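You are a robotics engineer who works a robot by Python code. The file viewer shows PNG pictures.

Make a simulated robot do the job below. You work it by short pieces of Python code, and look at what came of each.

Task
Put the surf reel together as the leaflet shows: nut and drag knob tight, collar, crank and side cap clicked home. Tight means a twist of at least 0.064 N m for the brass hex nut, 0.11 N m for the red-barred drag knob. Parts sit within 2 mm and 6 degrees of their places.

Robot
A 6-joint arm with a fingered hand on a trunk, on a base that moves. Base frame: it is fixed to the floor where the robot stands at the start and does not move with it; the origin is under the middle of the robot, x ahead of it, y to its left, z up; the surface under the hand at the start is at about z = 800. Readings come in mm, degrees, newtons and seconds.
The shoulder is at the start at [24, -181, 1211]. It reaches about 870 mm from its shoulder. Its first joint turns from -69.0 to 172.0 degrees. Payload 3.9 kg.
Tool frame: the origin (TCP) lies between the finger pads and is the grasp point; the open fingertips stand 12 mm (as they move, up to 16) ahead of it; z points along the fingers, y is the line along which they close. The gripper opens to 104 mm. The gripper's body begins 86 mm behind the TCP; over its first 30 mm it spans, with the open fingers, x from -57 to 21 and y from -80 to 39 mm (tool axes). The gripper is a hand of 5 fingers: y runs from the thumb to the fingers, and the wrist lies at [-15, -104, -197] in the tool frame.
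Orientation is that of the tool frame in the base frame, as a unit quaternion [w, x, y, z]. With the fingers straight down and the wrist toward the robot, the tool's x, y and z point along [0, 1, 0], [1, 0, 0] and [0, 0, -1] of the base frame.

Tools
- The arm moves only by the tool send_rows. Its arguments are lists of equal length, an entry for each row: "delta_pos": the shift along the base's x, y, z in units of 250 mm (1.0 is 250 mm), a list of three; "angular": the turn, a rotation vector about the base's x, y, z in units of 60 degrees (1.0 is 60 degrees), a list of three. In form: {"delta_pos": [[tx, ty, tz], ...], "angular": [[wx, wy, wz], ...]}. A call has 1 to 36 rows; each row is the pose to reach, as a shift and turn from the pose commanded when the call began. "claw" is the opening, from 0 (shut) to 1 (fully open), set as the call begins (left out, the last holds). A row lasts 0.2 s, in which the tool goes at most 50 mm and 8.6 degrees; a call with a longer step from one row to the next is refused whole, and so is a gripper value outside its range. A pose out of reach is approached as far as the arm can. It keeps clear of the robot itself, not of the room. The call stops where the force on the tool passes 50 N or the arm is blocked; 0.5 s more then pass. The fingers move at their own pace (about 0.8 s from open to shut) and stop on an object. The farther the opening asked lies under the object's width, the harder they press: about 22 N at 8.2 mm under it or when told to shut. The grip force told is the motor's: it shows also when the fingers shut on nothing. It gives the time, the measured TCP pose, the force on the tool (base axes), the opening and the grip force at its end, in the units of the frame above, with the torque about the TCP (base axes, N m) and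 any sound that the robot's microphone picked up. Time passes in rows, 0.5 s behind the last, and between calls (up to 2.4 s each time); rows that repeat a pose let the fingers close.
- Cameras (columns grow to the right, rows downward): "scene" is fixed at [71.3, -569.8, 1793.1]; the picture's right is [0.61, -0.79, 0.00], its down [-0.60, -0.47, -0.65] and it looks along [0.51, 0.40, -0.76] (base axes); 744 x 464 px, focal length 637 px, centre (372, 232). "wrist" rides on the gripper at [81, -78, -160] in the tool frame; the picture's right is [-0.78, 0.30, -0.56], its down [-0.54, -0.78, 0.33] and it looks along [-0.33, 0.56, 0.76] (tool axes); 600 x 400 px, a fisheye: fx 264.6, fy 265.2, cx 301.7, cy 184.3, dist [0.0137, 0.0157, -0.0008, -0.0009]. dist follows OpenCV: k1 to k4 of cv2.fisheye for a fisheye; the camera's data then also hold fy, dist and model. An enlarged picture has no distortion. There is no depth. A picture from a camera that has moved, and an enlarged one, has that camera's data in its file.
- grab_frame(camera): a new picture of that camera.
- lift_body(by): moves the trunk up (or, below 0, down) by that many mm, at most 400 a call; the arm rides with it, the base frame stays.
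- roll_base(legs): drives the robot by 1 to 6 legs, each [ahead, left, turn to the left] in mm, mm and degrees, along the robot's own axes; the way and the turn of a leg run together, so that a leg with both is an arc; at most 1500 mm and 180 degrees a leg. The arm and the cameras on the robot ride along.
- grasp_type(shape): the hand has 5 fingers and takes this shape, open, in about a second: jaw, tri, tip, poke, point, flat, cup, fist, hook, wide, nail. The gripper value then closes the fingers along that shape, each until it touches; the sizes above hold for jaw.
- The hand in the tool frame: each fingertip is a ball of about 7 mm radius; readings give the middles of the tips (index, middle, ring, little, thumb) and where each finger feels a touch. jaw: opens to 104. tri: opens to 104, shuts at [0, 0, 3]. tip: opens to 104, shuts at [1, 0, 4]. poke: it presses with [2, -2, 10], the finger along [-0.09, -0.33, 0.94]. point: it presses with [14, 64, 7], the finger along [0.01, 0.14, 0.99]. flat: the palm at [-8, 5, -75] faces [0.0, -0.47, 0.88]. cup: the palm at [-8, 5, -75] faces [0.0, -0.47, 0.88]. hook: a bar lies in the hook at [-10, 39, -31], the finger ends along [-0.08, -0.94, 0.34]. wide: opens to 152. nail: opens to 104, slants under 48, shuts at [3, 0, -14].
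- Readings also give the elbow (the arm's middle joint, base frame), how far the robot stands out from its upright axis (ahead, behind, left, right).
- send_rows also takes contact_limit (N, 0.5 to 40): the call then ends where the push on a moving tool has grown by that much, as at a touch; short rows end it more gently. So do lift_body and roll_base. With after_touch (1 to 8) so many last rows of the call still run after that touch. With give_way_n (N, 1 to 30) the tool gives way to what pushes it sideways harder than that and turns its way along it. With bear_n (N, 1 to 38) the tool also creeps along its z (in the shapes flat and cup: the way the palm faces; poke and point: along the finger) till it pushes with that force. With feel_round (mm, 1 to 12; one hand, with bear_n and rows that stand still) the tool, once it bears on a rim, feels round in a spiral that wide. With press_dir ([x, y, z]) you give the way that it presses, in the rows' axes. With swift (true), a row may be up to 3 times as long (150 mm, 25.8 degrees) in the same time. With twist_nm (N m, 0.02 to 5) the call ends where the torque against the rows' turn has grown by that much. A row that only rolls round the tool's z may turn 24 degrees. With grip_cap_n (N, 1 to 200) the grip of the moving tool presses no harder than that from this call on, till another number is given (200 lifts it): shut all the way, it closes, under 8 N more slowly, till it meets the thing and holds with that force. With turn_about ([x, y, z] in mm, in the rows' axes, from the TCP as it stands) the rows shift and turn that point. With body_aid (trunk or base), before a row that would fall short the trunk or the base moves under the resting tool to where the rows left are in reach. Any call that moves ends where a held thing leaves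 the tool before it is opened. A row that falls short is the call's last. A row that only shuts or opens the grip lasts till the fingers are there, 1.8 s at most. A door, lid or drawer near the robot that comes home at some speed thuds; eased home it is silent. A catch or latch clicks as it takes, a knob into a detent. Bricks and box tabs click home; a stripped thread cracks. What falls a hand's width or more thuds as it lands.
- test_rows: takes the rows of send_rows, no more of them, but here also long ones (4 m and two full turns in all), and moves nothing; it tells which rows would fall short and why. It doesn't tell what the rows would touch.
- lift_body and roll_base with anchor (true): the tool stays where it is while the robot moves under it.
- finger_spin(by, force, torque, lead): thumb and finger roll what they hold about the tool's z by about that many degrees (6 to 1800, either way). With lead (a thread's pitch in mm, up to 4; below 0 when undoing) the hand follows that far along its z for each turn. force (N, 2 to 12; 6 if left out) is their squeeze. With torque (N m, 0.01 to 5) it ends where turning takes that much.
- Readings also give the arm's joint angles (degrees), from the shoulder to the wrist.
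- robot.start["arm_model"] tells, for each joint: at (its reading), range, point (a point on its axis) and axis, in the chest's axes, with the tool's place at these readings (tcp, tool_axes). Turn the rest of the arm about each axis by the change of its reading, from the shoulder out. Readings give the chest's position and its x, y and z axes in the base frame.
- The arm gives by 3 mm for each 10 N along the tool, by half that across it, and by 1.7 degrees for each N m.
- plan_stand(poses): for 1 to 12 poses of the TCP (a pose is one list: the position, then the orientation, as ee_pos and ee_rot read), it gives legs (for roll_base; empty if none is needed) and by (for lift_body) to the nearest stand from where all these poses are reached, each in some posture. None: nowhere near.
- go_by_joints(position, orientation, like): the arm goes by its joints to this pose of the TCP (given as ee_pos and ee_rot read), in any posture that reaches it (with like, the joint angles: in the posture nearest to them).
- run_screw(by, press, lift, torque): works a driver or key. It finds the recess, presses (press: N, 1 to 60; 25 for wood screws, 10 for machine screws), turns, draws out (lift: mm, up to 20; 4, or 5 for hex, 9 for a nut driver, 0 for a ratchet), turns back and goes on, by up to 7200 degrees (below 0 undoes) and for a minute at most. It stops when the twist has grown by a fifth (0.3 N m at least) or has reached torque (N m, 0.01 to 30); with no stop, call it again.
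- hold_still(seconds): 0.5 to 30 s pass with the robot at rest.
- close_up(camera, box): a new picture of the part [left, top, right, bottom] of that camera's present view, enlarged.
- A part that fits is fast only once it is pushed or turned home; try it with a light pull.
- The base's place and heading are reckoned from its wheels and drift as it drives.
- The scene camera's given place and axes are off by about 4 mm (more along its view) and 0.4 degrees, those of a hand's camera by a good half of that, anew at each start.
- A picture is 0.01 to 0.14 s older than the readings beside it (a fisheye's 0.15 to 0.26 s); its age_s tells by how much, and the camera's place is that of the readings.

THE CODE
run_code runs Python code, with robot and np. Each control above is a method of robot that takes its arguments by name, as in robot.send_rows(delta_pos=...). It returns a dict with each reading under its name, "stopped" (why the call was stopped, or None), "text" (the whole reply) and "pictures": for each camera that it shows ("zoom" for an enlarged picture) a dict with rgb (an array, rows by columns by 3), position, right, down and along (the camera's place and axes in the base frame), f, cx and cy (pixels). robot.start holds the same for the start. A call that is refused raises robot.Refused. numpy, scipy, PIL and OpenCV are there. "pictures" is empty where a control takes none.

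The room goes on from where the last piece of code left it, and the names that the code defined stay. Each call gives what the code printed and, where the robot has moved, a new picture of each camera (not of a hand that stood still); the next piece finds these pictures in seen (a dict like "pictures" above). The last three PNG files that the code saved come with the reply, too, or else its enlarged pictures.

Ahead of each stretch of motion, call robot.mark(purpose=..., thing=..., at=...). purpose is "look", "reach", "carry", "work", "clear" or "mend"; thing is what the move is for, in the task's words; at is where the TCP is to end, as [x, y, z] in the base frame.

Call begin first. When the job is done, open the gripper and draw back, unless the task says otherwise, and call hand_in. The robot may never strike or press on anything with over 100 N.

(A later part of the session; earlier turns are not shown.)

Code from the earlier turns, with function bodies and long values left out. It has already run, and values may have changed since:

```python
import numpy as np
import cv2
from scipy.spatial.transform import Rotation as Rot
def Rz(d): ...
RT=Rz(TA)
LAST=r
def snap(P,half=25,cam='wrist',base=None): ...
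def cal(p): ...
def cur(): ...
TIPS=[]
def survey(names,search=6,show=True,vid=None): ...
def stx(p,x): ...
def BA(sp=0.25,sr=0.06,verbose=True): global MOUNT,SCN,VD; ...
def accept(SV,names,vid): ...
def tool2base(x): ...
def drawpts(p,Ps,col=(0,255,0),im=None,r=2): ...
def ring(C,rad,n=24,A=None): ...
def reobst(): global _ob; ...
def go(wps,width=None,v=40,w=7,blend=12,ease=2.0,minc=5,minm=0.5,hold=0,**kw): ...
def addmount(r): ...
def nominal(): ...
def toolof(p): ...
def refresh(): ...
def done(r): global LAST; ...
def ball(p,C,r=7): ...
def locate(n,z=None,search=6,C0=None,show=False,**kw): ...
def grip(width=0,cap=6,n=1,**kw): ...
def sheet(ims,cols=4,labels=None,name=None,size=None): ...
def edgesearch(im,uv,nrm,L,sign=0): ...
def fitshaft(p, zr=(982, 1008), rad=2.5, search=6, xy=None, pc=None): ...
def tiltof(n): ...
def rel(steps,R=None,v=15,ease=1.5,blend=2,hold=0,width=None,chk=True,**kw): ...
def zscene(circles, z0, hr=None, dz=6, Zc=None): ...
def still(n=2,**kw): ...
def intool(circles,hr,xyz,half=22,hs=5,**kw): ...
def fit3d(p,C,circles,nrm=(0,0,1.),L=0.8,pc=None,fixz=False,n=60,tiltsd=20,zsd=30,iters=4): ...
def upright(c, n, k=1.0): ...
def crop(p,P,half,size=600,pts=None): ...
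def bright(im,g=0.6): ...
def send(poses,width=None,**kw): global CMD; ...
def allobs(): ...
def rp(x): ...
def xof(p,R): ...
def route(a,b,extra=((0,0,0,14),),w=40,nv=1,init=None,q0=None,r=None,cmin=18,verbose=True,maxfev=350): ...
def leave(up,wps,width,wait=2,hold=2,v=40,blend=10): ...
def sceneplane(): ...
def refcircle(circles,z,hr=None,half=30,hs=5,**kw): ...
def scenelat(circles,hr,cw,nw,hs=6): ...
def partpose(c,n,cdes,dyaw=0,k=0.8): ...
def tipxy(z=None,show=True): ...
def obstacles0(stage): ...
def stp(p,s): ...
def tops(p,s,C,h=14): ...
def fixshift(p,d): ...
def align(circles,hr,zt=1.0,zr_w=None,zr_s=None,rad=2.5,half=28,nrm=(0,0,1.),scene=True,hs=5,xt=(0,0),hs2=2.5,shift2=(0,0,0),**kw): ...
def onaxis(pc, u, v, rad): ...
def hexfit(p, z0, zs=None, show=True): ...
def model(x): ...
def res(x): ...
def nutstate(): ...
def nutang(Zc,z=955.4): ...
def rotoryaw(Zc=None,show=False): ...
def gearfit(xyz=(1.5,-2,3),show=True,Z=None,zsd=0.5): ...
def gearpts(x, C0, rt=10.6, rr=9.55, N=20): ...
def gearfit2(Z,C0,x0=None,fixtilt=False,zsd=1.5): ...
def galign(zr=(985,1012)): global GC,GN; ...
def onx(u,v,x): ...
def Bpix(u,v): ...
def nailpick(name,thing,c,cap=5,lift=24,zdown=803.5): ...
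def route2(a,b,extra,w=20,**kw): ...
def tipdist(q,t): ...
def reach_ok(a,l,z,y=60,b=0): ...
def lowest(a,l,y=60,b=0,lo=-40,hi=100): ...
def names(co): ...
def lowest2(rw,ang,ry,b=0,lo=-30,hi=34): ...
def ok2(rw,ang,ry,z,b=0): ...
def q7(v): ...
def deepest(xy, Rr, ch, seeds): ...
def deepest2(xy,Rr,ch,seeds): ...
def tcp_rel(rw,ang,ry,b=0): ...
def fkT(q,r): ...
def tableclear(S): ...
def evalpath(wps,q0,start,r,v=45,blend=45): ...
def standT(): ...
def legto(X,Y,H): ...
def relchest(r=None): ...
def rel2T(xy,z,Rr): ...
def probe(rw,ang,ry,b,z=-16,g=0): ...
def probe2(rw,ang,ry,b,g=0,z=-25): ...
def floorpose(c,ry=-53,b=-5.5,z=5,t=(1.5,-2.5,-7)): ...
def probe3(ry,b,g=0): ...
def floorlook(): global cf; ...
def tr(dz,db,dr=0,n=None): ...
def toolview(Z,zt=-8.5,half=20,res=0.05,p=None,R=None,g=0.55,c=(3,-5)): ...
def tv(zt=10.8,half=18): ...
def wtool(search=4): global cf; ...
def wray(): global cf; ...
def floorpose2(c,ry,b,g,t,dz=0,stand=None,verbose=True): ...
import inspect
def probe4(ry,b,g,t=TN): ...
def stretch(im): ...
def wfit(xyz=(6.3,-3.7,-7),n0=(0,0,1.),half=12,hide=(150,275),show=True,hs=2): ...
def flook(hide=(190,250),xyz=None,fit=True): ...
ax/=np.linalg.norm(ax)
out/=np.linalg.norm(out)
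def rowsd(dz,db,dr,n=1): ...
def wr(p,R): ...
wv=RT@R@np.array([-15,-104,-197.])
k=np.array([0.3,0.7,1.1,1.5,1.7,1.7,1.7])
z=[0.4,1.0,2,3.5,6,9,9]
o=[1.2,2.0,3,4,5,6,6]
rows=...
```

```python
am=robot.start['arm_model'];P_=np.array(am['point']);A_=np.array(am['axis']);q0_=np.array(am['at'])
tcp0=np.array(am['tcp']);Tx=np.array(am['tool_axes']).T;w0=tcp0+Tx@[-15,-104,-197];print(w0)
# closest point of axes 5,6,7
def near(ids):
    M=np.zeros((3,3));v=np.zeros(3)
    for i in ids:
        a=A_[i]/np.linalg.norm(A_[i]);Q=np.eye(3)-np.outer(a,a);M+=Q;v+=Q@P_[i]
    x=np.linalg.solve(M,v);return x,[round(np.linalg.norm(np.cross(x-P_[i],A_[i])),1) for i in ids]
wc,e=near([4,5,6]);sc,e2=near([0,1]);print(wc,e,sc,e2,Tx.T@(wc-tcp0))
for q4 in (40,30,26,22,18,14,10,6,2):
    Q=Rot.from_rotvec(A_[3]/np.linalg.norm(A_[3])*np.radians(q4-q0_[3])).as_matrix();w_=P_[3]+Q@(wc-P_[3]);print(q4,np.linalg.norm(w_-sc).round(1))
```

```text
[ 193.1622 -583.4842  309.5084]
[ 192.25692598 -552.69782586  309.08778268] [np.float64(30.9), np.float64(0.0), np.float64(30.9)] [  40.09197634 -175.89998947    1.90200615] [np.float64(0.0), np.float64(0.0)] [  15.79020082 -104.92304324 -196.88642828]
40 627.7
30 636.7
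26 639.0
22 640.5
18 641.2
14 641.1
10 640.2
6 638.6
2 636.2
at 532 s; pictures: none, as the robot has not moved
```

```python
r=grip(24,3,n=2)
base=refresh();p,R=cur()
cf=locate('white',z=1.4,C0=p+R@[3,-8,-4],search=5);print(R.T@(cf-p))
X,Y,H=standT();print(wr(p,R),wr(*fkT(np.array(LAST['joint angles']),LAST)))
for yaw in (10,15,20):
    pg,Rg=floorpose2(cf,yaw-H,-3.8,-5.9,[5.5,-1.5,-6.3],verbose=False);print(yaw,pg.round(1),wr(pg,Rg))
# thickness
Z=snap(RT@cf,11,base=base);pc=cal(Z);v=RT.T@(np.array(pc['position'])-RT@cf);a0=np.degrees(np.arctan2(v[1],v[0]))
ims=[]
for T_ in (1.0,1.25,1.5):
    C=RT@cf;ims.append(stretch(crop(Z,C,10,600)));
    pts=np.vstack([ring(C,7.95,40),ring(C-[0,0,T_],7.95,40),ring(C,2.85,20),ring(C-[0,0,T_],2.85,20)])
    im=crop(Z,C,10,600,pts);m=(im[...,1]==255)&(im[...,0]==0);ims[-1][m]=(255,0,0)
sheet(ims,3)
```

```text
t 533.4 stop: None | T [474.7 163.7  -2.1] yaw 15.1 tilt [-1.1 -4.1] F [0.3 0.1 0.3] M [-0.02, 0.0, 0.0] w 23.4 g 0.1 idx [  2.4  19.6 -13.2] thb [  2.2 -19.2 -14.8]
    mean force : [-0.14, -0.23, 0.15]
    joints allow a turn about the tool's z of : [10.0, -10.0]
white at [469.41 166.22   1.4 ] shift [ 2.67 -0.26  0.  ] r 7.92 inl 0.83
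[ 2.10377881 -5.45382949 -3.10579275]
(np.float64(336.2), np.float64(-52.1), np.float64(199.7)) (np.float64(334.7), np.float64(-52.0), np.float64(201.8))
10 [471.5 160.4  -5. ] (np.float64(337.1), np.float64(-49.9), np.float64(198.9))
15 [472.  160.6  -5. ] (np.float64(337.1), np.float64(-51.2), np.float64(198.9))
20 [472.5 160.8  -5. ] (np.float64(338.0), np.float64(-52.5), np.float64(198.9))
at 533 s; pictures: scene, wrist, i161.png
```

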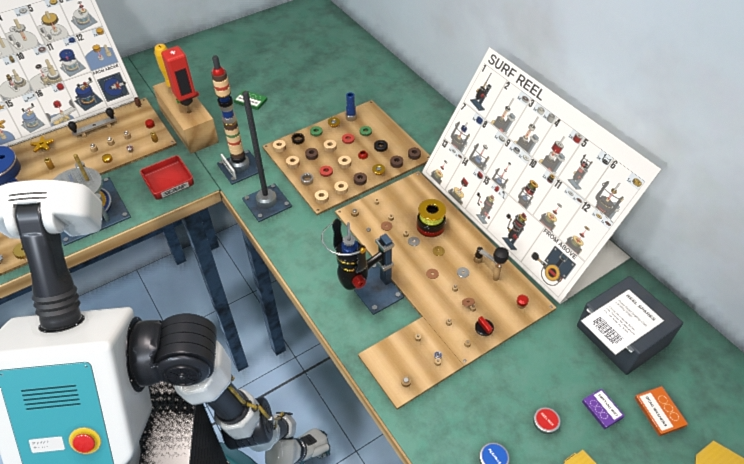

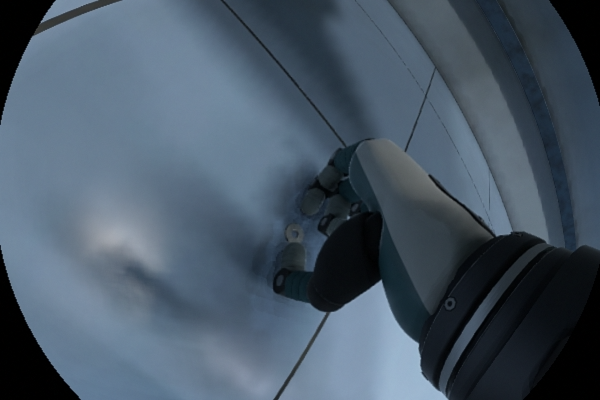

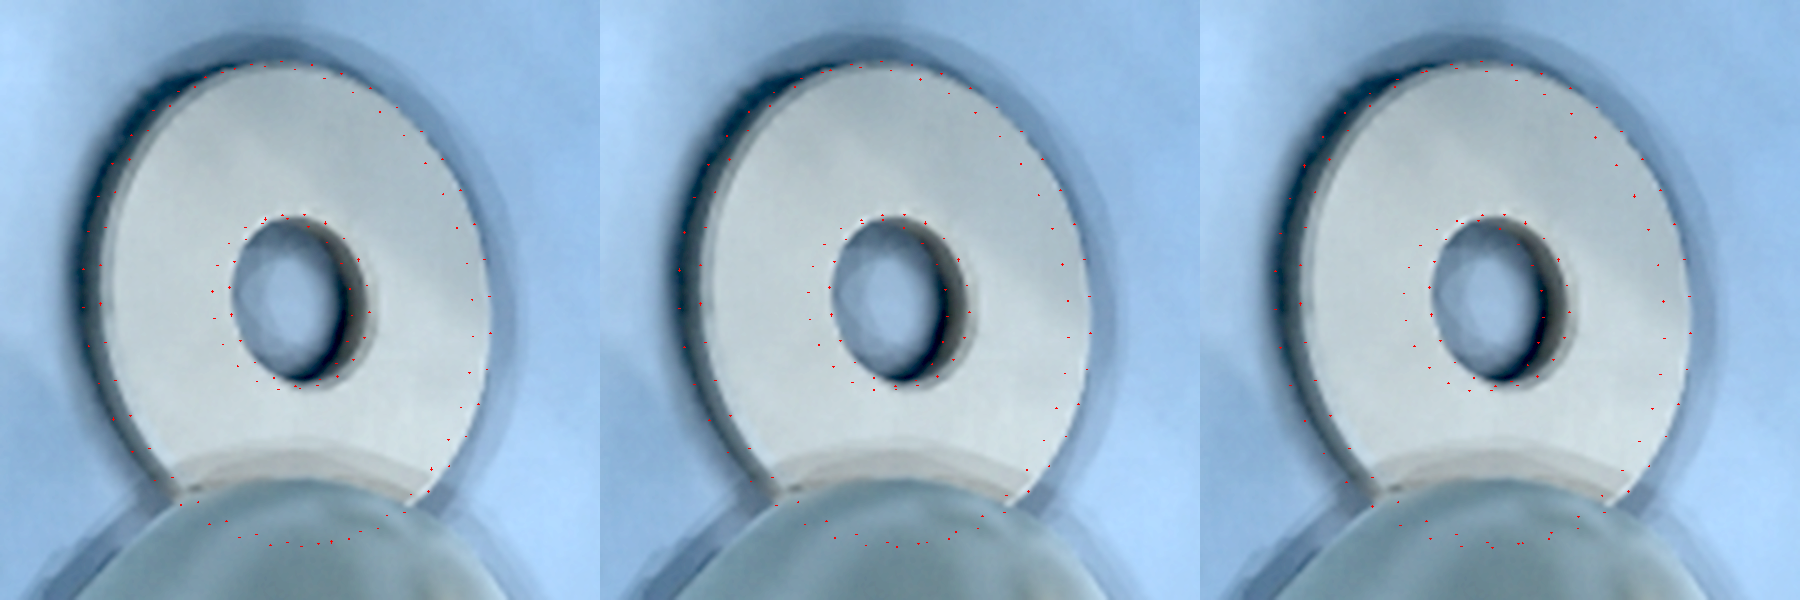

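```python
try:
    r=done(robot.lift_body(by=-2));print(r['text'])
except Exception as e: print(e)
```

```text
t 534.2 stop: None | T [475.4 163.5  -2.2] yaw 15.3 tilt [-1.3 -4.1] F [ 0.3 -0.4  0.6] M [0.04, 0.01, -0.05] w 23.4 g 0.1 idx [  2.4  19.6 -13.2] thb [  2.2 -19.2 -14.8]
    out of reach, approached as far as the arm can : row 1
time: 534.2
ee_pos: [502.7, -1.0, -2.2]
ee_rot: [0.007, 0.729, 0.683, -0.037]
force: [0.1, -0.5, 0.6]
torque: [0.04, 0.01, -0.05]
gripper_width: 23.4
grasp_force: 0.1
shape: nail
fingertips: [[2.4, 19.6, -13.2], [-8.1, -3.9, -46.8], [-25.4, -6.5, -54.8], [-36.5, -8.2, -62.0], [2.2, -19.2, -14.8]]
joint angles: [27.0, 9.2, 0.0, 30.2, 104.4, 19.8, -59.8]
elbow: [343.1, -11.2, 513.9]
out of reach, approached as far as the arm can: row 1
trunk travel left (down, up): [0.0, 457.0]
robot x, y, heading: [74.0, 51.3, 44.1]
stands out: [336.0, 307.0, 285.0, 396.0]
chest position: [152.5, 127.4, 859.1]
chest axes: [[0.6134, 0.5987, -0.515], [-0.6974, 0.7167, 0.0024], [0.3706, 0.3577, 0.8572]]
at 534 s; pictures: scene, wrist
```

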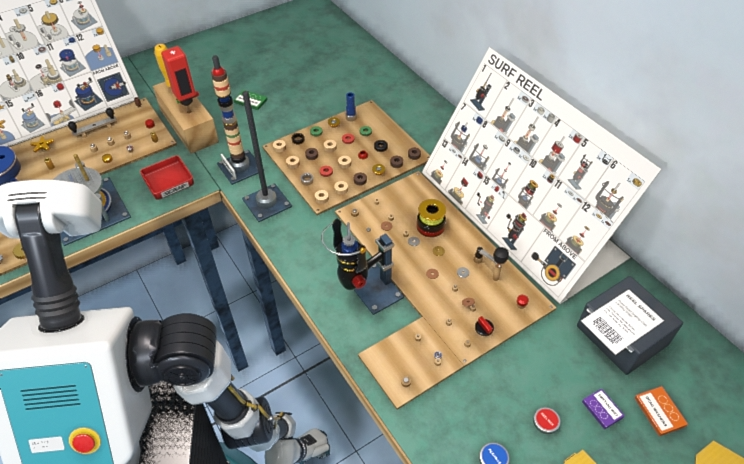

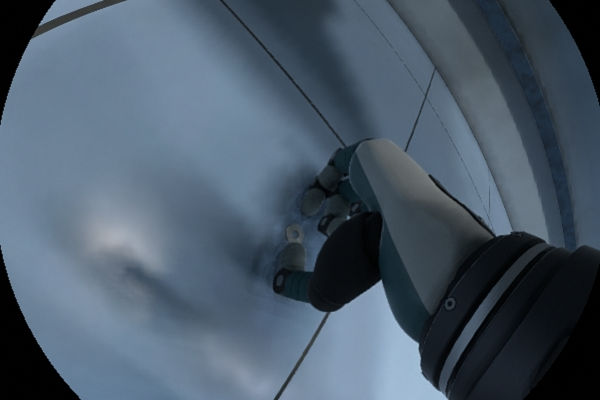

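```python
def pts_of(q):
    P=P_.copy();A=A_.copy();tcp=tcp0.copy();Rt=Tx.copy()
    for i in range(6,-1,-1):
        if i==2: continue
        Q=Rot.from_rotvec(A_[i]/np.linalg.norm(A_[i])*np.radians(q[i]-q0_[i])).as_matrix()
        P[i+1:]=P_[i]+(P[i+1:]-P_[i])@Q.T;A[i+1:]=A[i+1:]@Q.T;tcp=P_[i]+Q@(tcp-P_[i]);Rt=Q@Rt
    return P,A,tcp,Rt
c_=np.array(LAST['chest position']);C_=np.array(LAST['chest axes']).T;x_,y_,h_=LAST['robot x, y, heading']
toB=lambda P:((np.atleast_2d(P)@C_.T+c_)-[x_,y_,0])@Rz(-h_).T
def wpts(q):
    P,A,tcp,Rt=pts_of(q);a5=A[4]/np.linalg.norm(A[4]);w5=P[4]+a5*((P[5]-P[4])@a5)
    return toB(np.array([P[1],P[3],w5,P[5],tcp])),Rz(-h_)@C_@Rt
q=np.array([31.0,8.4,0,22.2,98.9,20.1,-55.3]);B_,_=wpts(q);print(B_.round(1),np.hypot(B_[:,0],B_[:,1]).round(1))
for q5 in range(-160,181,20):
    q[4]=q5;B_,_=wpts(q);print(q5,np.linalg.norm(B_[3]-B_[0]).round(1),end='; ')
```

```text
[[ 145.  -175.8  839.7]
 [ 175.  -224.5  512.3]
 [ 262.  -267.1  223.7]
 [ 205.5 -261.3  199.5]
 [ 262.9 -333.4   -4.3]] [227.9 284.6 374.1 332.4 424.6]
-160 632.4; -140 628.6; -120 625.8; -100 624.3; -80 624.3; -60 625.8; -40 628.6; -20 632.4; 0 636.6; 20 640.8; 40 644.5; 60 647.2; 80 648.6; 100 648.6; 120 647.2; 140 644.5; 160 640.8; 180 636.6;
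at 534 s; pictures: none, as the robot has not moved
```

```python
idx=[i for i,t in enumerate(TIPS) if t[0]=='tip']
print(len(TIPS))
for i in idx[-40:]:
    t=TIPS[i];print(i,t[1],t[2],t[3][[0,4]].tolist())
import glob,os
print(sorted(glob.glob('*.png'),key=os.path.getmtime)[-80:]);print(os.getcwd())
```

```text
183
48 72.0 12.3 [[0.1, 33.1, 3.5], [-0.3, -52.7, 2.9]]
49 72.0 12.1 [[0.1, 33.1, 3.5], [-0.3, -52.7, 2.9]]
50 92.2 0.0 [[-0.4, 57.2, 3.5], [-0.2, -57.1, 2.0]]
61 91.3 0.0 [[-0.1, 56.6, 3.1], [1.0, -57.7, 2.2]]
62 22.8 0.1 [[1.3, 15.5, 3.8], [-0.8, -18.2, 2.3]]
63 22.5 0.1 [[1.0, 18.2, 3.9], [0.0, -19.0, 2.4]]
64 22.5 0.1 [[1.0, 18.2, 3.9], [0.0, -19.0, 2.4]]
65 22.5 0.1 [[1.0, 18.2, 3.9], [0.0, -19.0, 2.4]]
66 16.4 0.1 [[5.3, 16.8, 3.6], [-3.7, -16.7, 3.6]]
67 19.9 0.1 [[-0.1, 18.6, 4.3], [-0.5, -18.6, 2.9]]
68 24.0 0.1 [[-0.1, 18.6, 4.3], [0.2, -18.0, 2.8]]
69 21.8 0.1 [[-0.7, 17.0, 4.7], [-0.4, -18.5, 2.4]]
70 18.3 0.0 [[5.8, 16.0, 4.7], [-5.6, -16.3, 3.2]]
71 8.8 14.7 [[1.9, 6.5, 3.0], [-0.5, -7.7, 1.4]]
72 8.4 14.7 [[1.1, 7.0, 2.4], [-0.5, -7.7, 1.4]]
73 21.7 0.1 [[-0.7, 16.5, 4.1], [0.0, -17.0, 2.8]]
74 21.8 0.1 [[-0.7, 16.5, 4.1], [0.0, -17.0, 2.8]]
75 11.6 5.9 [[1.4, 12.4, 3.9], [0.5, -15.3, 3.1]]
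76 11.7 4.9 [[1.4, 12.4, 3.9], [0.5, -15.3, 3.1]]
77 10.4 6.0 [[1.4, 12.4, 3.9], [0.5, -15.3, 3.1]]
78 25.6 0.1 [[-0.5, 19.0, 4.4], [-0.2, -19.3, 3.5]]
79 25.7 0.1 [[-0.5, 19.0, 4.4], [-0.2, -19.3, 3.5]]
80 25.1 0.0 [[-0.5, 19.0, 4.4], [-1.3, -20.3, 2.4]]
81 21.8 2.5 [[0.7, 13.1, 3.2], [0.5, -15.8, 1.9]]
82 28.3 0.0 [[-0.5, 21.4, 3.9], [-0.5, -20.8, 2.6]]
136 94.7 0.1 [[0.8, 53.8, 3.7], [1.1, -57.2, 1.1]]
137 10.2 0.1 [[0.8, 13.3, 3.7], [0.3, -13.5, 2.7]]
138 10.4 0.0 [[0.8, 13.3, 3.7], [0.3, -13.5, 2.7]]
139 0.0 3.5 [[1.9, 4.3, 4.9], [0.2, -5.8, 3.2]]
140 0.0 4.2 [[1.9, 4.3, 4.9], [-1.2, -6.7, 4.7]]
141 11.2 0.1 [[0.9, 12.0, 4.3], [-0.3, -12.8, 2.6]]
142 11.2 0.1 [[0.9, 12.0, 4.3], [-0.3, -12.8, 2.6]]
143 10.7 0.0 [[0.4, 11.1, 3.7], [-0.3, -12.8, 2.6]]
144 9.4 0.0 [[-0.5, 15.3, 4.9], [-0.3, -12.8, 2.6]]
145 7.6 0.1 [[0.3, 12.6, 4.5], [0.1, -12.0, 3.1]]
146 9.7 0.0 [[1.3, 11.1, 3.9], [0.1, -12.0, 3.1]]
147 0.0 3.3 [[2.0, 4.7, 4.0], [-0.1, -5.7, 3.1]]
148 0.0 12.1 [[3.1, 2.6, 4.7], [-1.2, -5.8, 3.3]]
149 0.0 11.8 [[2.6, 1.9, 4.4], [-6.2, -3.9, 2.5]]
150 40.6 0.1 [[-0.1, 27.5, 4.3], [0.1, -28.0, 3.6]]
['i082.png', 'i083.png', 'i084.png', 'i085.png', 'i086.png', 'i087.png', 'i088.png', 'i089.png', 'i090.png', 'i091.png', 'i092.png', 'i093.png', 'i094.png', 'i095.png', 'i096.png', 'i097.png', 'i098.png', 'i099.png', 'i100.png', 'i101.png', 'i102.png', 'i103.png', 'i104.png', 'i105.png', 'i106.png', 'i107.png', 'i108.png', 'i109.png', 'i110.png', 'i111.png', 'i112.png', 'i113.png', 'i114.png', 'i115.png', 'i116.png', 'i117.png', 'i118.png', 'i119.png', 'i120.png', 'i121.png', 'i122.png', 'i123.png', 'i124.png', 'i125.png', 'i126.png', 'i127.png', 'i128.png', 'i129.png', 'i130.png', 'i131.png', 'i132.png', 'i133.png', 'i134.png', 'i135.png', 'i136.png', 'i137.png', 'i138.png',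 'i139.png', 'i140.png', 'i141.png', 'i142.png', 'i143.png', 'i144.png', 'i145.png', 'i146.png', 'i147.png', 'i148.png', 'i149.png', 'i150.png', 'i151.png', 'i152.png', 'i153.png', 'i154.png', 'i155.png', 'i156.png', 'i157.png', 'i158.png', 'i159.png', 'i160.png', 'i161.png']
/workdir/runs/start0
at 534 s; pictures: none, as the robot has not moved
```

```python
from PIL import Image
ims=[];lab=[]
for k in range(121,133):
    im=np.array(Image.open('i%03d.png'%k).convert('RGB'));print(k,im.shape)
    im=im[:,:im.shape[0]];ims.append(cv2.resize(im,(450,450),interpolation=cv2.INTER_AREA));lab.append(str(k))
sheet(ims,4,lab)
```

```text
121 (600, 1200, 3)
122 (600, 600, 3)
123 (600, 1200, 3)
124 (600, 1200, 3)
125 (600, 1800, 3)
126 (600, 1200, 3)
127 (600, 1800, 3)
128 (600, 1200, 3)
129 (600, 1200, 3)
130 (600, 1200, 3)
131 (600, 1200, 3)
132 (600, 1200, 3)
at 534 s; pictures: i162.png
```

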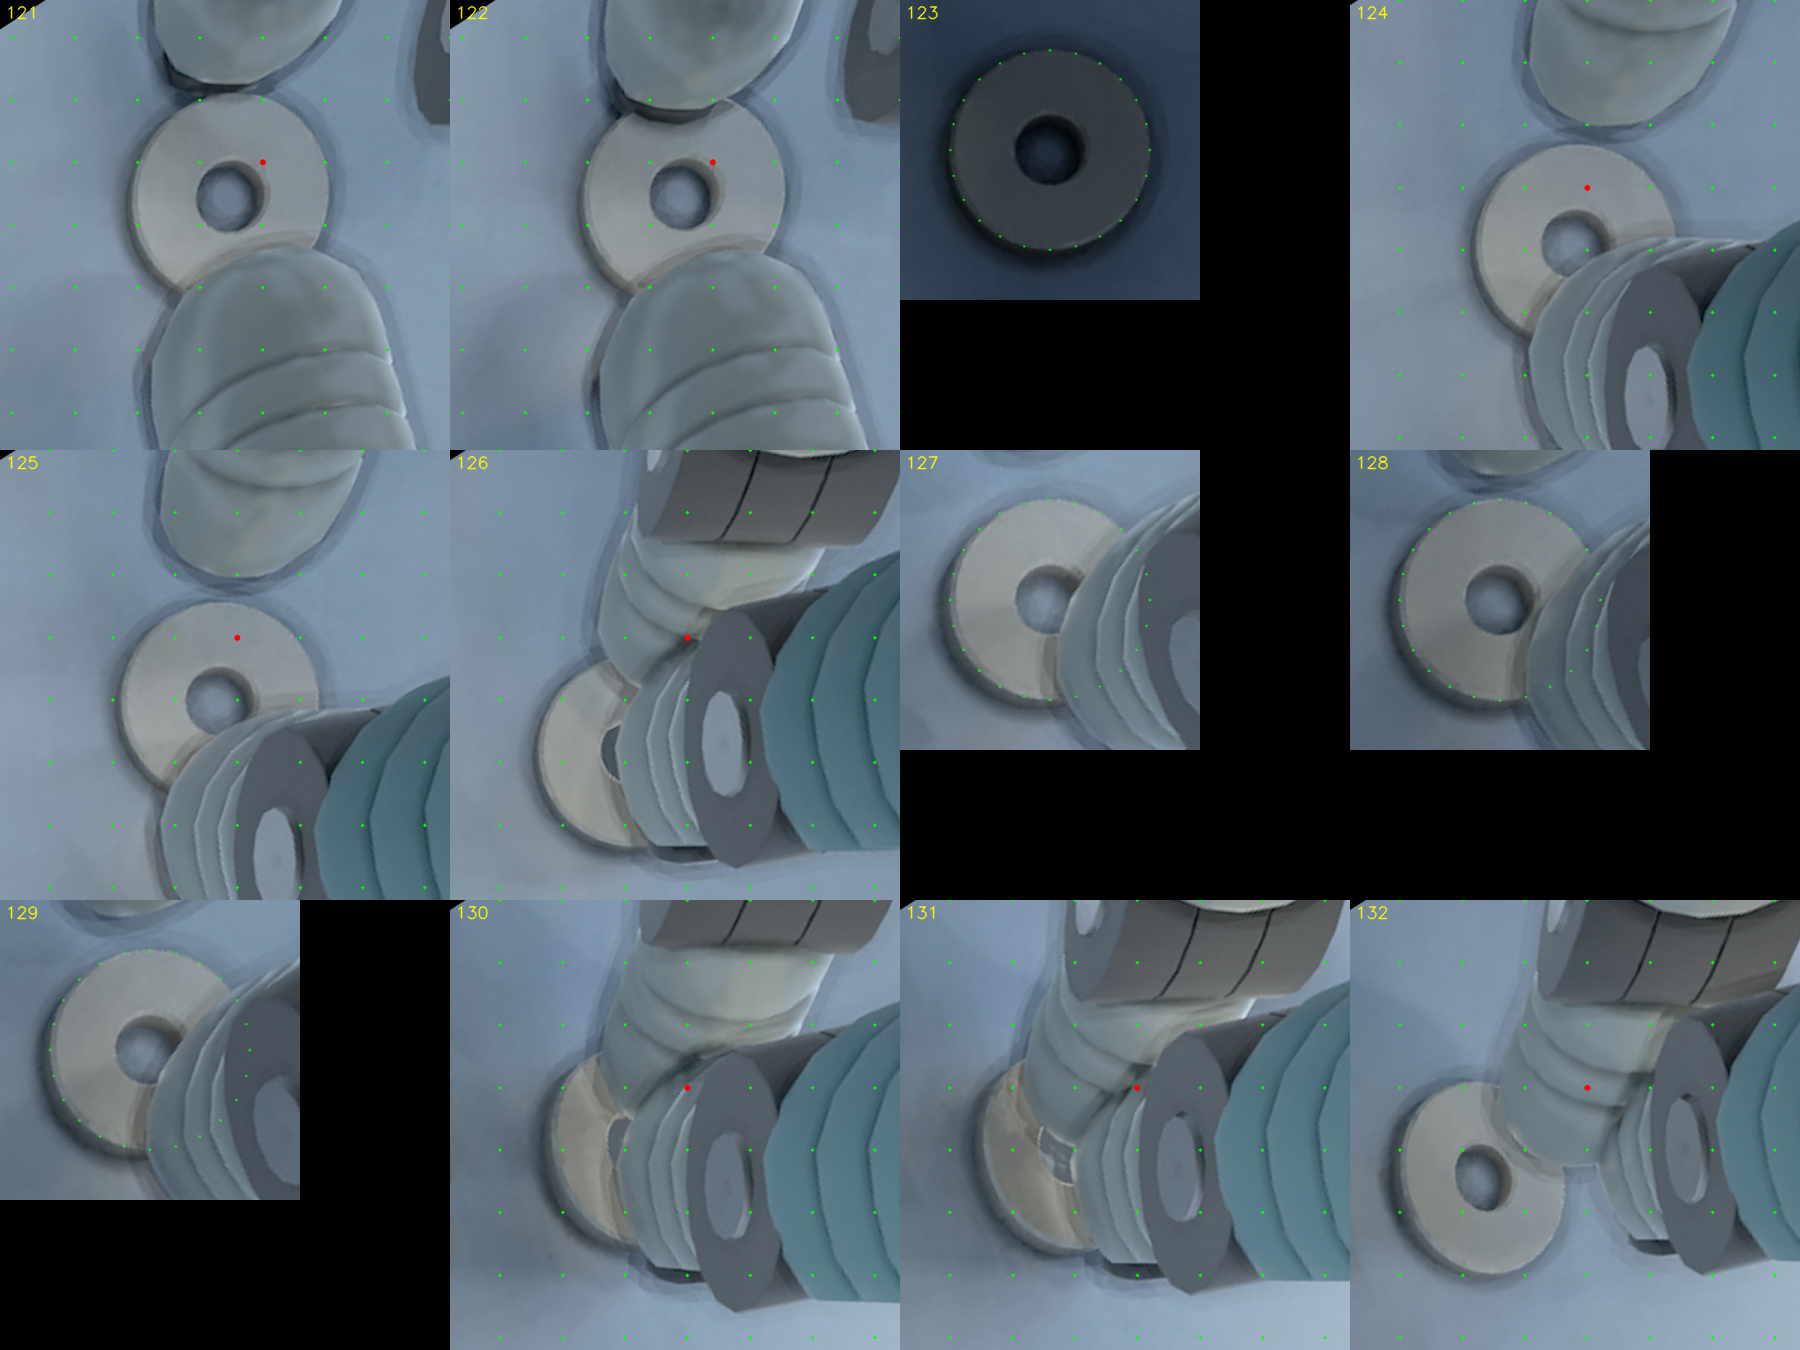

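```python
base=refresh();p,R=cur();cf=locate('white',z=1.4,C0=cf,search=3)
ax=RT@R[:,0]*[1,1,0];ax/=np.linalg.norm(ax);out=RT@R[:,1]*[1,1,0];out/=np.linalg.norm(out)
b0,g0=np.degrees(np.arcsin(R[2,1])),np.degrees(np.arcsin(R[2,0]));print(b0,g0,R.T@(cf-p))
wv=RT@R@np.array([-15,-104,-197.]);rot=ax*(3.75+b0)+out*(-5.85-g0)
Rn=Rot.from_rotvec(RT.T@np.radians(rot)).as_matrix();R2=Rn@R;p2=p+RT.T@wv-Rn@(RT.T@wv)
t=R2.T@(cf-p2);print(t,p2)
sh=ax*(t[0]-5.0)+out*(t[1]-1.0);print(sh)
k=np.array([0.0,0.3,0.6,0.85,1,1]);z=[0.3,0.5,0.3,0,-0.6,-0.6]
rows=dict(delta_pos=[((sh*x+[0,0,y])/250).tolist() for x,y in zip(k,z)],angular=[(rot*x/60).tolist() for x in k])
tx=robot.test_rows(**rows,turn_about=wv.tolist())['text'].split('\n')[0];print(tx)
if 'short' not in tx:
    r=done(robot.send_rows(**rows,turn_about=wv.tolist(),claw=28/104))
    flook(xyz=(5.5,0,-7))
```

```text
white at [469.7  165.14   1.4 ] shift [ 0.29 -1.09  0.  ] r 7.90 inl 0.83
-2.246765745084478 -3.499499071630783 [ 1.53495061 -5.40065592 -2.72883978]
[ 9.44104694 -0.33920306 -6.22895046] [472.30761036 155.45555861  -3.84328077]
[-1.04805928  4.52177773  0.        ]
every row is in reach
t 535.8 stop: None | T [469.7 159.4  -4.2] yaw 14.9 tilt [-2.  -6.5] F [-0.5 -0.8 -0.4] M [-0.01, 0.01, 0.0] w 26.9 g 0.0 idx [  2.   22.8 -12.8] thb [  1.7 -22.7 -14.7]
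    touch : [[5.7, 18.5, -6.7], None, None, None, None]
    joints allow a turn about the tool's z of : [0.0, -20.0]
lean b -3.73 roll -5.72 [28.0, 9.2, 0.0, 28.6, 108.7, 20.5, -65.0] F tool [-0.6 -0.6  0.5]
cam az 143 tool [ 6.08 -1.1  -6.99] n [0.011 0.008 1.   ] [0.6 0.5] inl 0.88 scale 0.981
at 536 s; pictures: scene, wrist, i163.png
```

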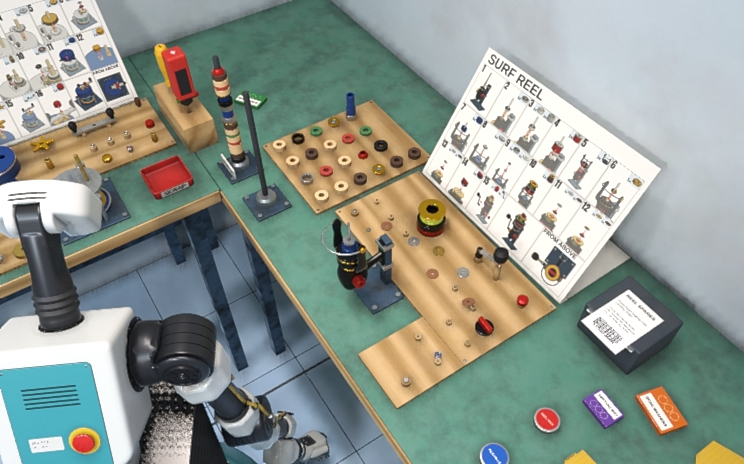

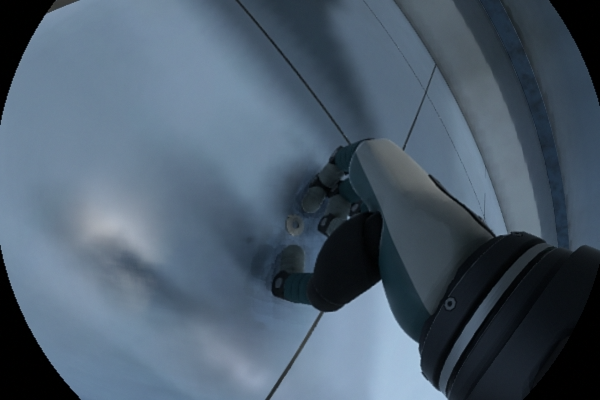

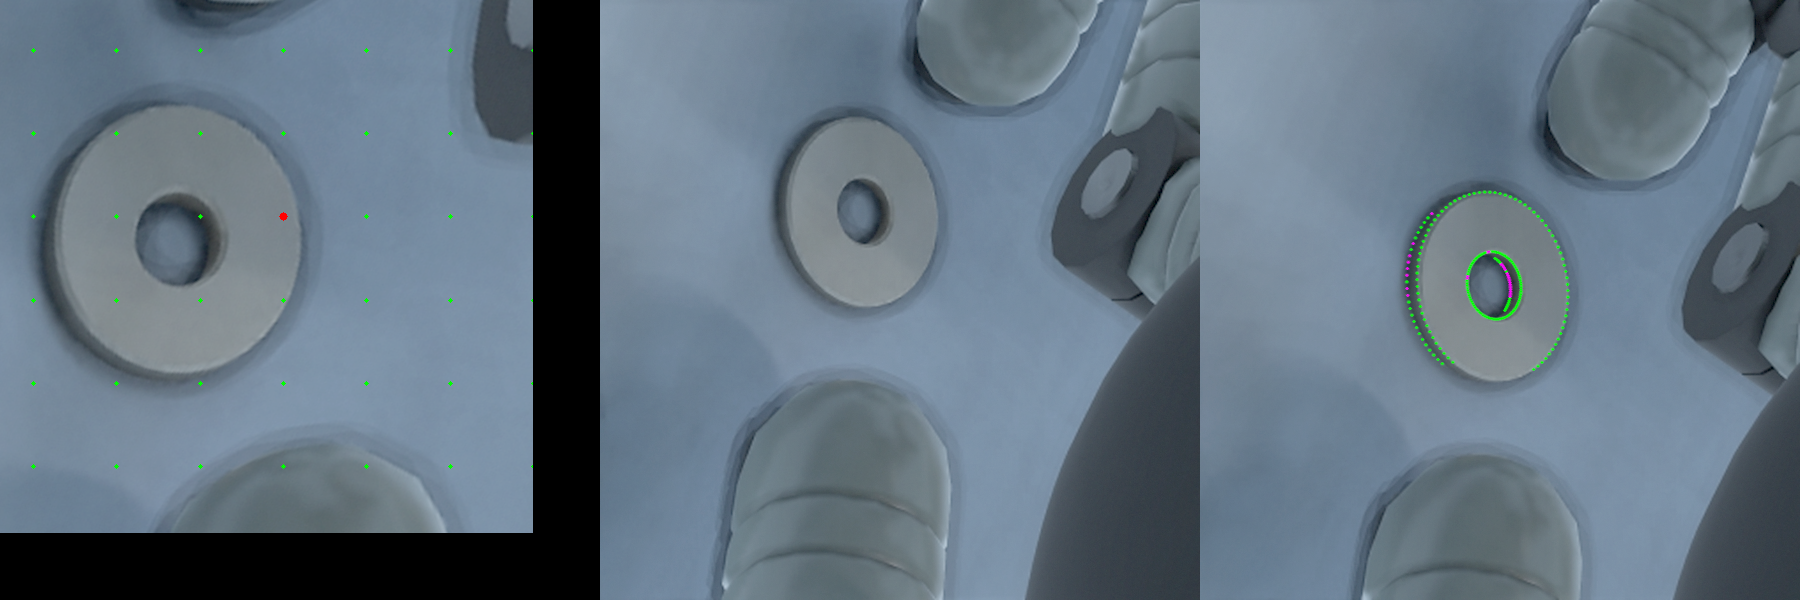

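```python
r=still(5,claw=13.4/104,grip_cap_n=3,bear_n=2)
flook(hide=(170,270),xyz=(6,-3,-7))
print(wr(*fkT(np.array(LAST['joint angles']),LAST)))
```

```text
t 537.8 stop: None | T [469.7 160.1  -3.9] yaw 15.1 tilt [-2.  -6.5] F [ 0.5 -0.2  3.7] M [-0.02, -0.05, 0.0] w 13.7 g 0.0 idx [  3.3  14.6 -14. ] thb [  2.3 -15.1 -15.2]
    mean force : [0.16, -0.13, 1.48]
    touch : [[5.5, 17.8, -7.4], None, None, None, None]
    joints allow a turn about the tool's z of : [0.0, -10.0]
lean b -3.65 roll -5.68 [29.8, 8.7, 0.0, 25.2, 103.7, 20.3, -60.1] F tool [-0.3  0.1 -1.5]
cam az 142 tool [ 5.02 -3.59 -6.86] n [ 0.032 -0.016  0.999] [ 1.8 -0.9] inl 0.80 scale 1.020
(np.float64(333.7), np.float64(-51.0), np.float64(200.0))
at 538 s; pictures: scene, wrist, i164.png
```

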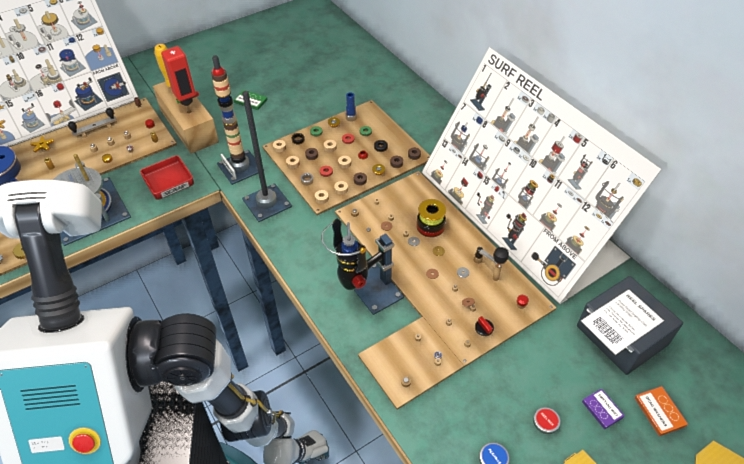

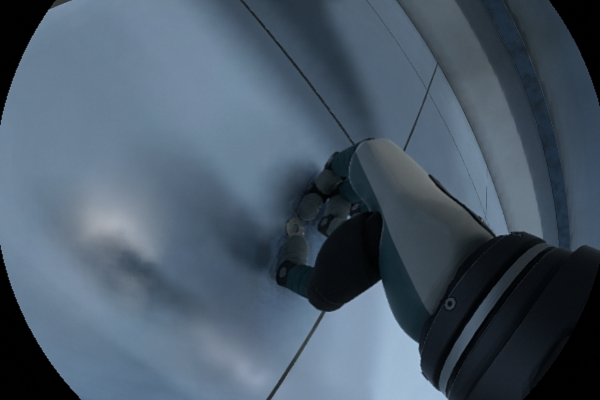

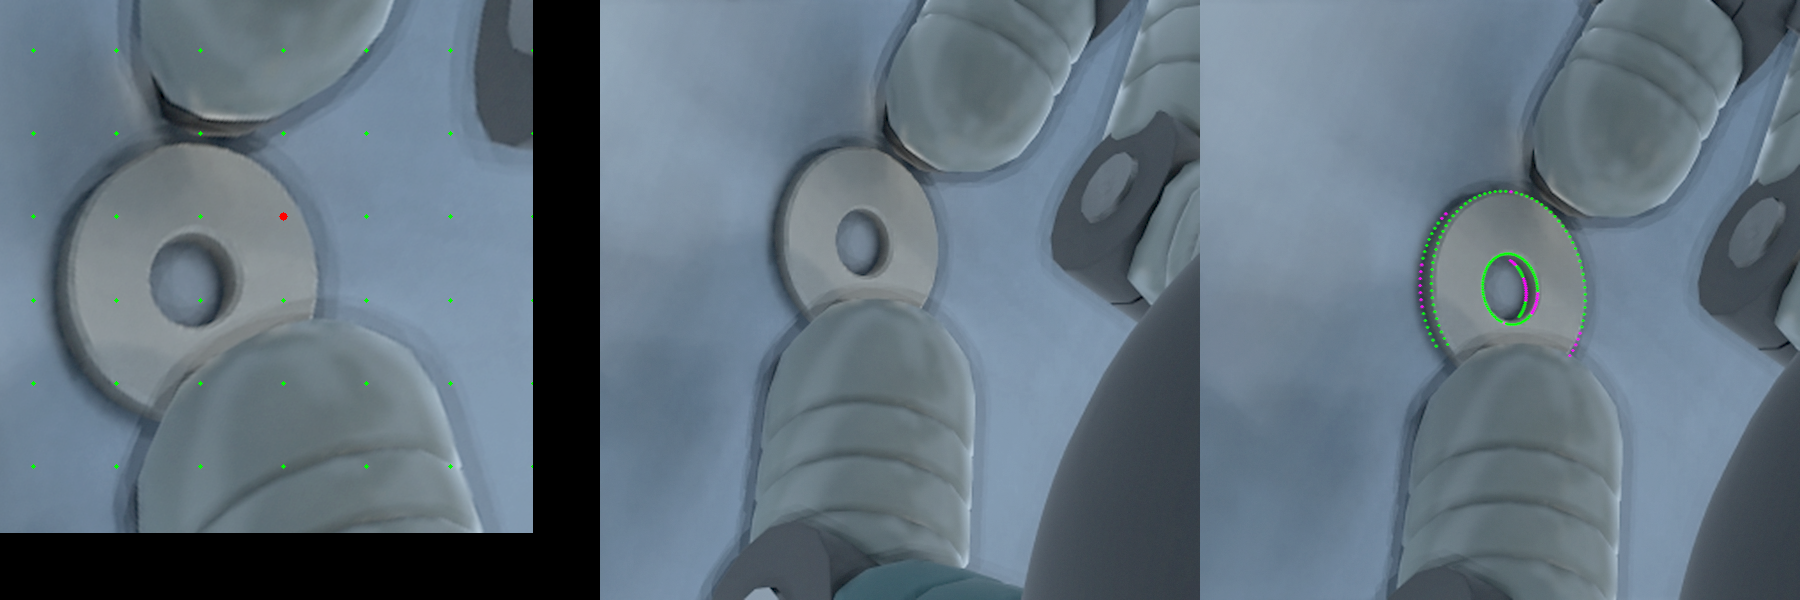

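```python
r=done(robot.send_rows(**rowsd(1.15,0.1,0,2)))
X,Y,H=standT();d=Rz(-H)@(RT.T@out)*2.3
r=done(robot.roll_base(legs=[[float(d[0]),float(d[1]),0]]))
flook(hide=(160,280),xyz=(5,-5,-7))
```

```text
t 538.6 stop: None | T [470.1 160.3  -3.7] yaw 15.0 tilt [-1.7 -6.5] F [ 0.2 -1.5  6.2] M [0.04, -0.09, -0.03] w 12.4 g 0.1 idx [  2.5  13.6 -12.9] thb [  2.3 -15.1 -15.2]
    touch : [[5.9, 17.2, -5.9], None, None, None, None]
    joints allow a turn about the tool's z of : [0.0, -10.0]
t 539.3 stop: None | T [470.6 160.1  -6.6] yaw 14.9 tilt [-1.9 -6.5] F [-2.2 -1.4  4.4] M [0.06, -0.11, -0.02] w 13.3 g 0.0 idx [  3.4  12.8 -13.9] thb [  1.9 -13.9 -15. ]
    touch : [[6.2, 16.4, -7.1], None, None, None, None]
lean b -3.58 roll -5.76 [29.7, 8.6, 0.0, 25.1, 103.3, 20.5, -59.8] F tool [-1.2 -2.7 -4.1]
cam az 142 tool [ 4.61 -4.77 -6.98] n [ 0.023 -0.018  1.   ] [ 1.3 -1.1] inl 0.74 scale 1.016
at 539 s; pictures: scene, wrist, i165.png
```

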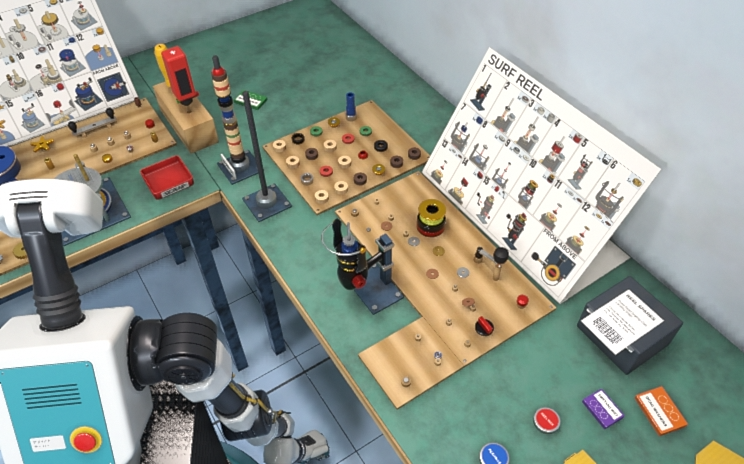

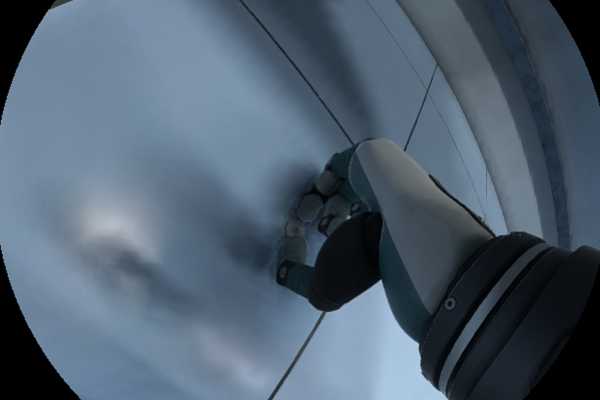

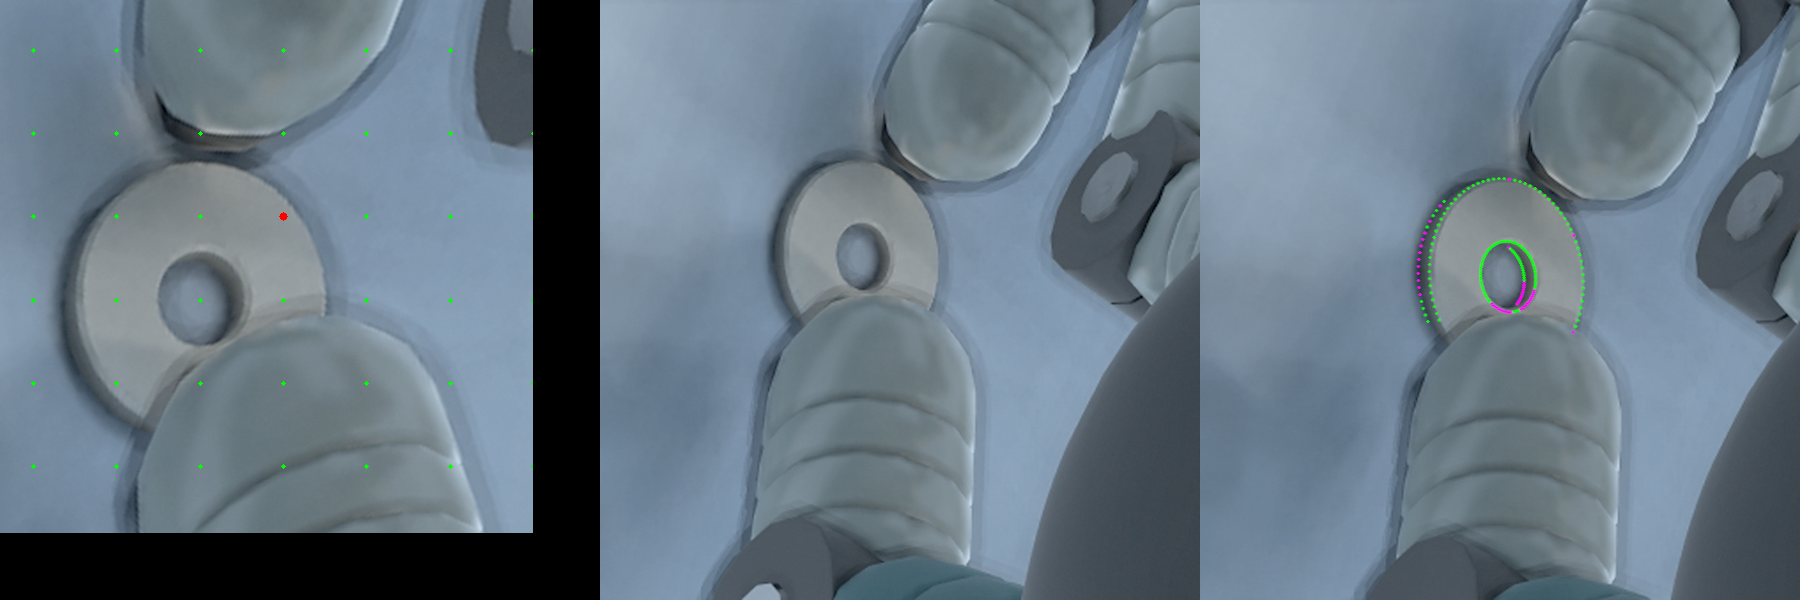

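```python
r=grip(0,2.5,n=3)
flook(hide=(160,280),xyz=(6,-4,-7))
```

```text
t 540.5 stop: None | T [471.2 159.6  -5.3] yaw 15.0 tilt [-1.6 -6.5] F [ 2.3 -0.7  3.8] M [0.06, -0.03, 0.01] w 9.6 g 2.4 idx [  2.3  11.9 -13.4] thb [  2.2 -12.5 -15.1]
    mean force : [0.51, -0.9, 4.39]
    touch : [[6.6, 12.6, -7.0], None, None, None, [6.2, -7.0, -7.7]]
    joints allow a turn about the tool's z of : [0.0, -10.0]
lean b -3.53 roll -5.70 [29.9, 8.6, 0.0, 24.8, 102.9, 20.4, -59.3] F tool [-1.3  0.3 -4.3]
cam az 143 tool [ 8.05 -3.83 -7.22] n [0.069 0.026 0.997] [4.  1.5] inl 0.90 scale 0.994
at 541 s; pictures: scene, wrist, i166.png
```

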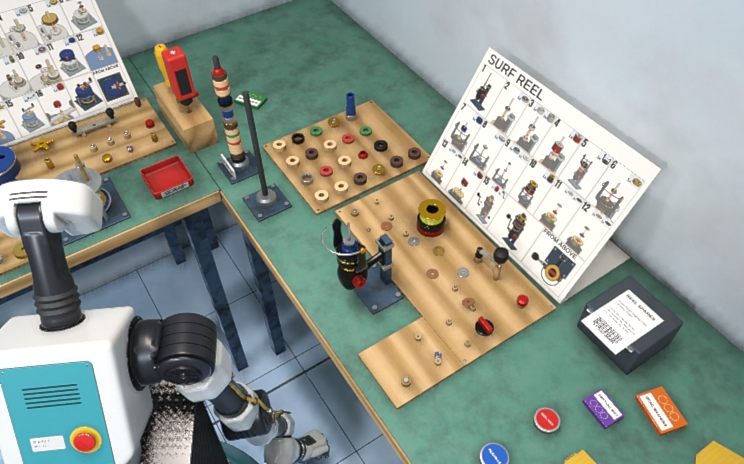

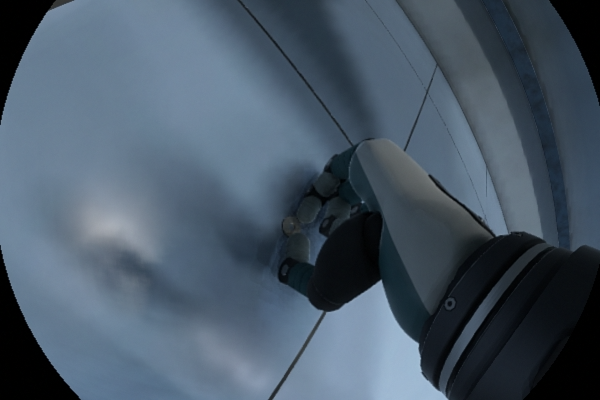

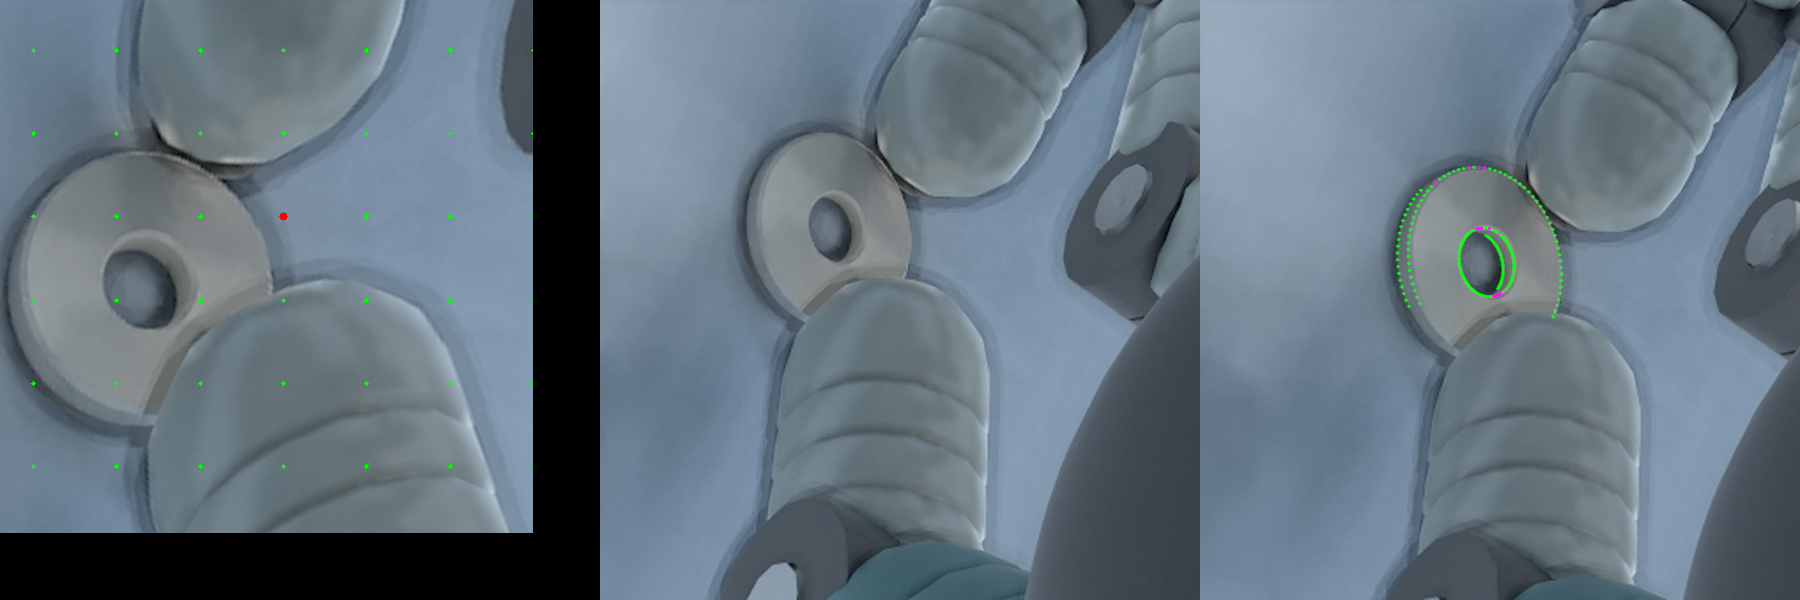

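```python
p,R=cur();wv=RT@R@np.array([-15,-104,-197.])
k=np.array([0.25,0.5,0.8,1.0,1.0,1.0,1.0]);z=[0.3,0.8,1.6,3,5.5,9,9];o=[0.6,1.0,1.6,2.5,3.5,4.5,4.5]
rows=dict(delta_pos=[((np.array([0,0,x])+out*y)/250).tolist() for x,y in zip(z,o)],angular=[(-ax*x/60).tolist() for x in k])
print(robot.test_rows(**rows,turn_about=wv.tolist())['text'].split('\n')[0])
r=done(robot.send_rows(**rows,turn_about=wv.tolist()))
flook(hide=(160,280),xyz=(8,-4,-7))
```

```text
every row is in reach
t 542.2 stop: None | T [478.  160.8   4.9] yaw 15.2 tilt [-0.9 -6.1] F [-0.7 -0.4 -0.6] M [-0.01, 0.01, 0.0] w 8.9 g 2.7 idx [  2.6  11.6 -12.9] thb [  2.4 -13.2 -15. ]
    touch : [[5.6, 7.3, -7.6], None, None, None, [5.4, -8.1, -8.8]]
    joints allow a turn about the tool's z of : [20.0, -30.0]
lean b -2.62 roll -5.71 [23.3, 10.6, 0.0, 37.7, 118.9, 21.9, -74.5] F tool [-0.1 -0.8  0.6]
cam az 144 tool [ 8.33 -3.81 -7.04] n [0.103 0.008 0.995] [5.9 0.5] inl 0.83 scale 1.010
at 542 s; pictures: scene, wrist, i167.png
```

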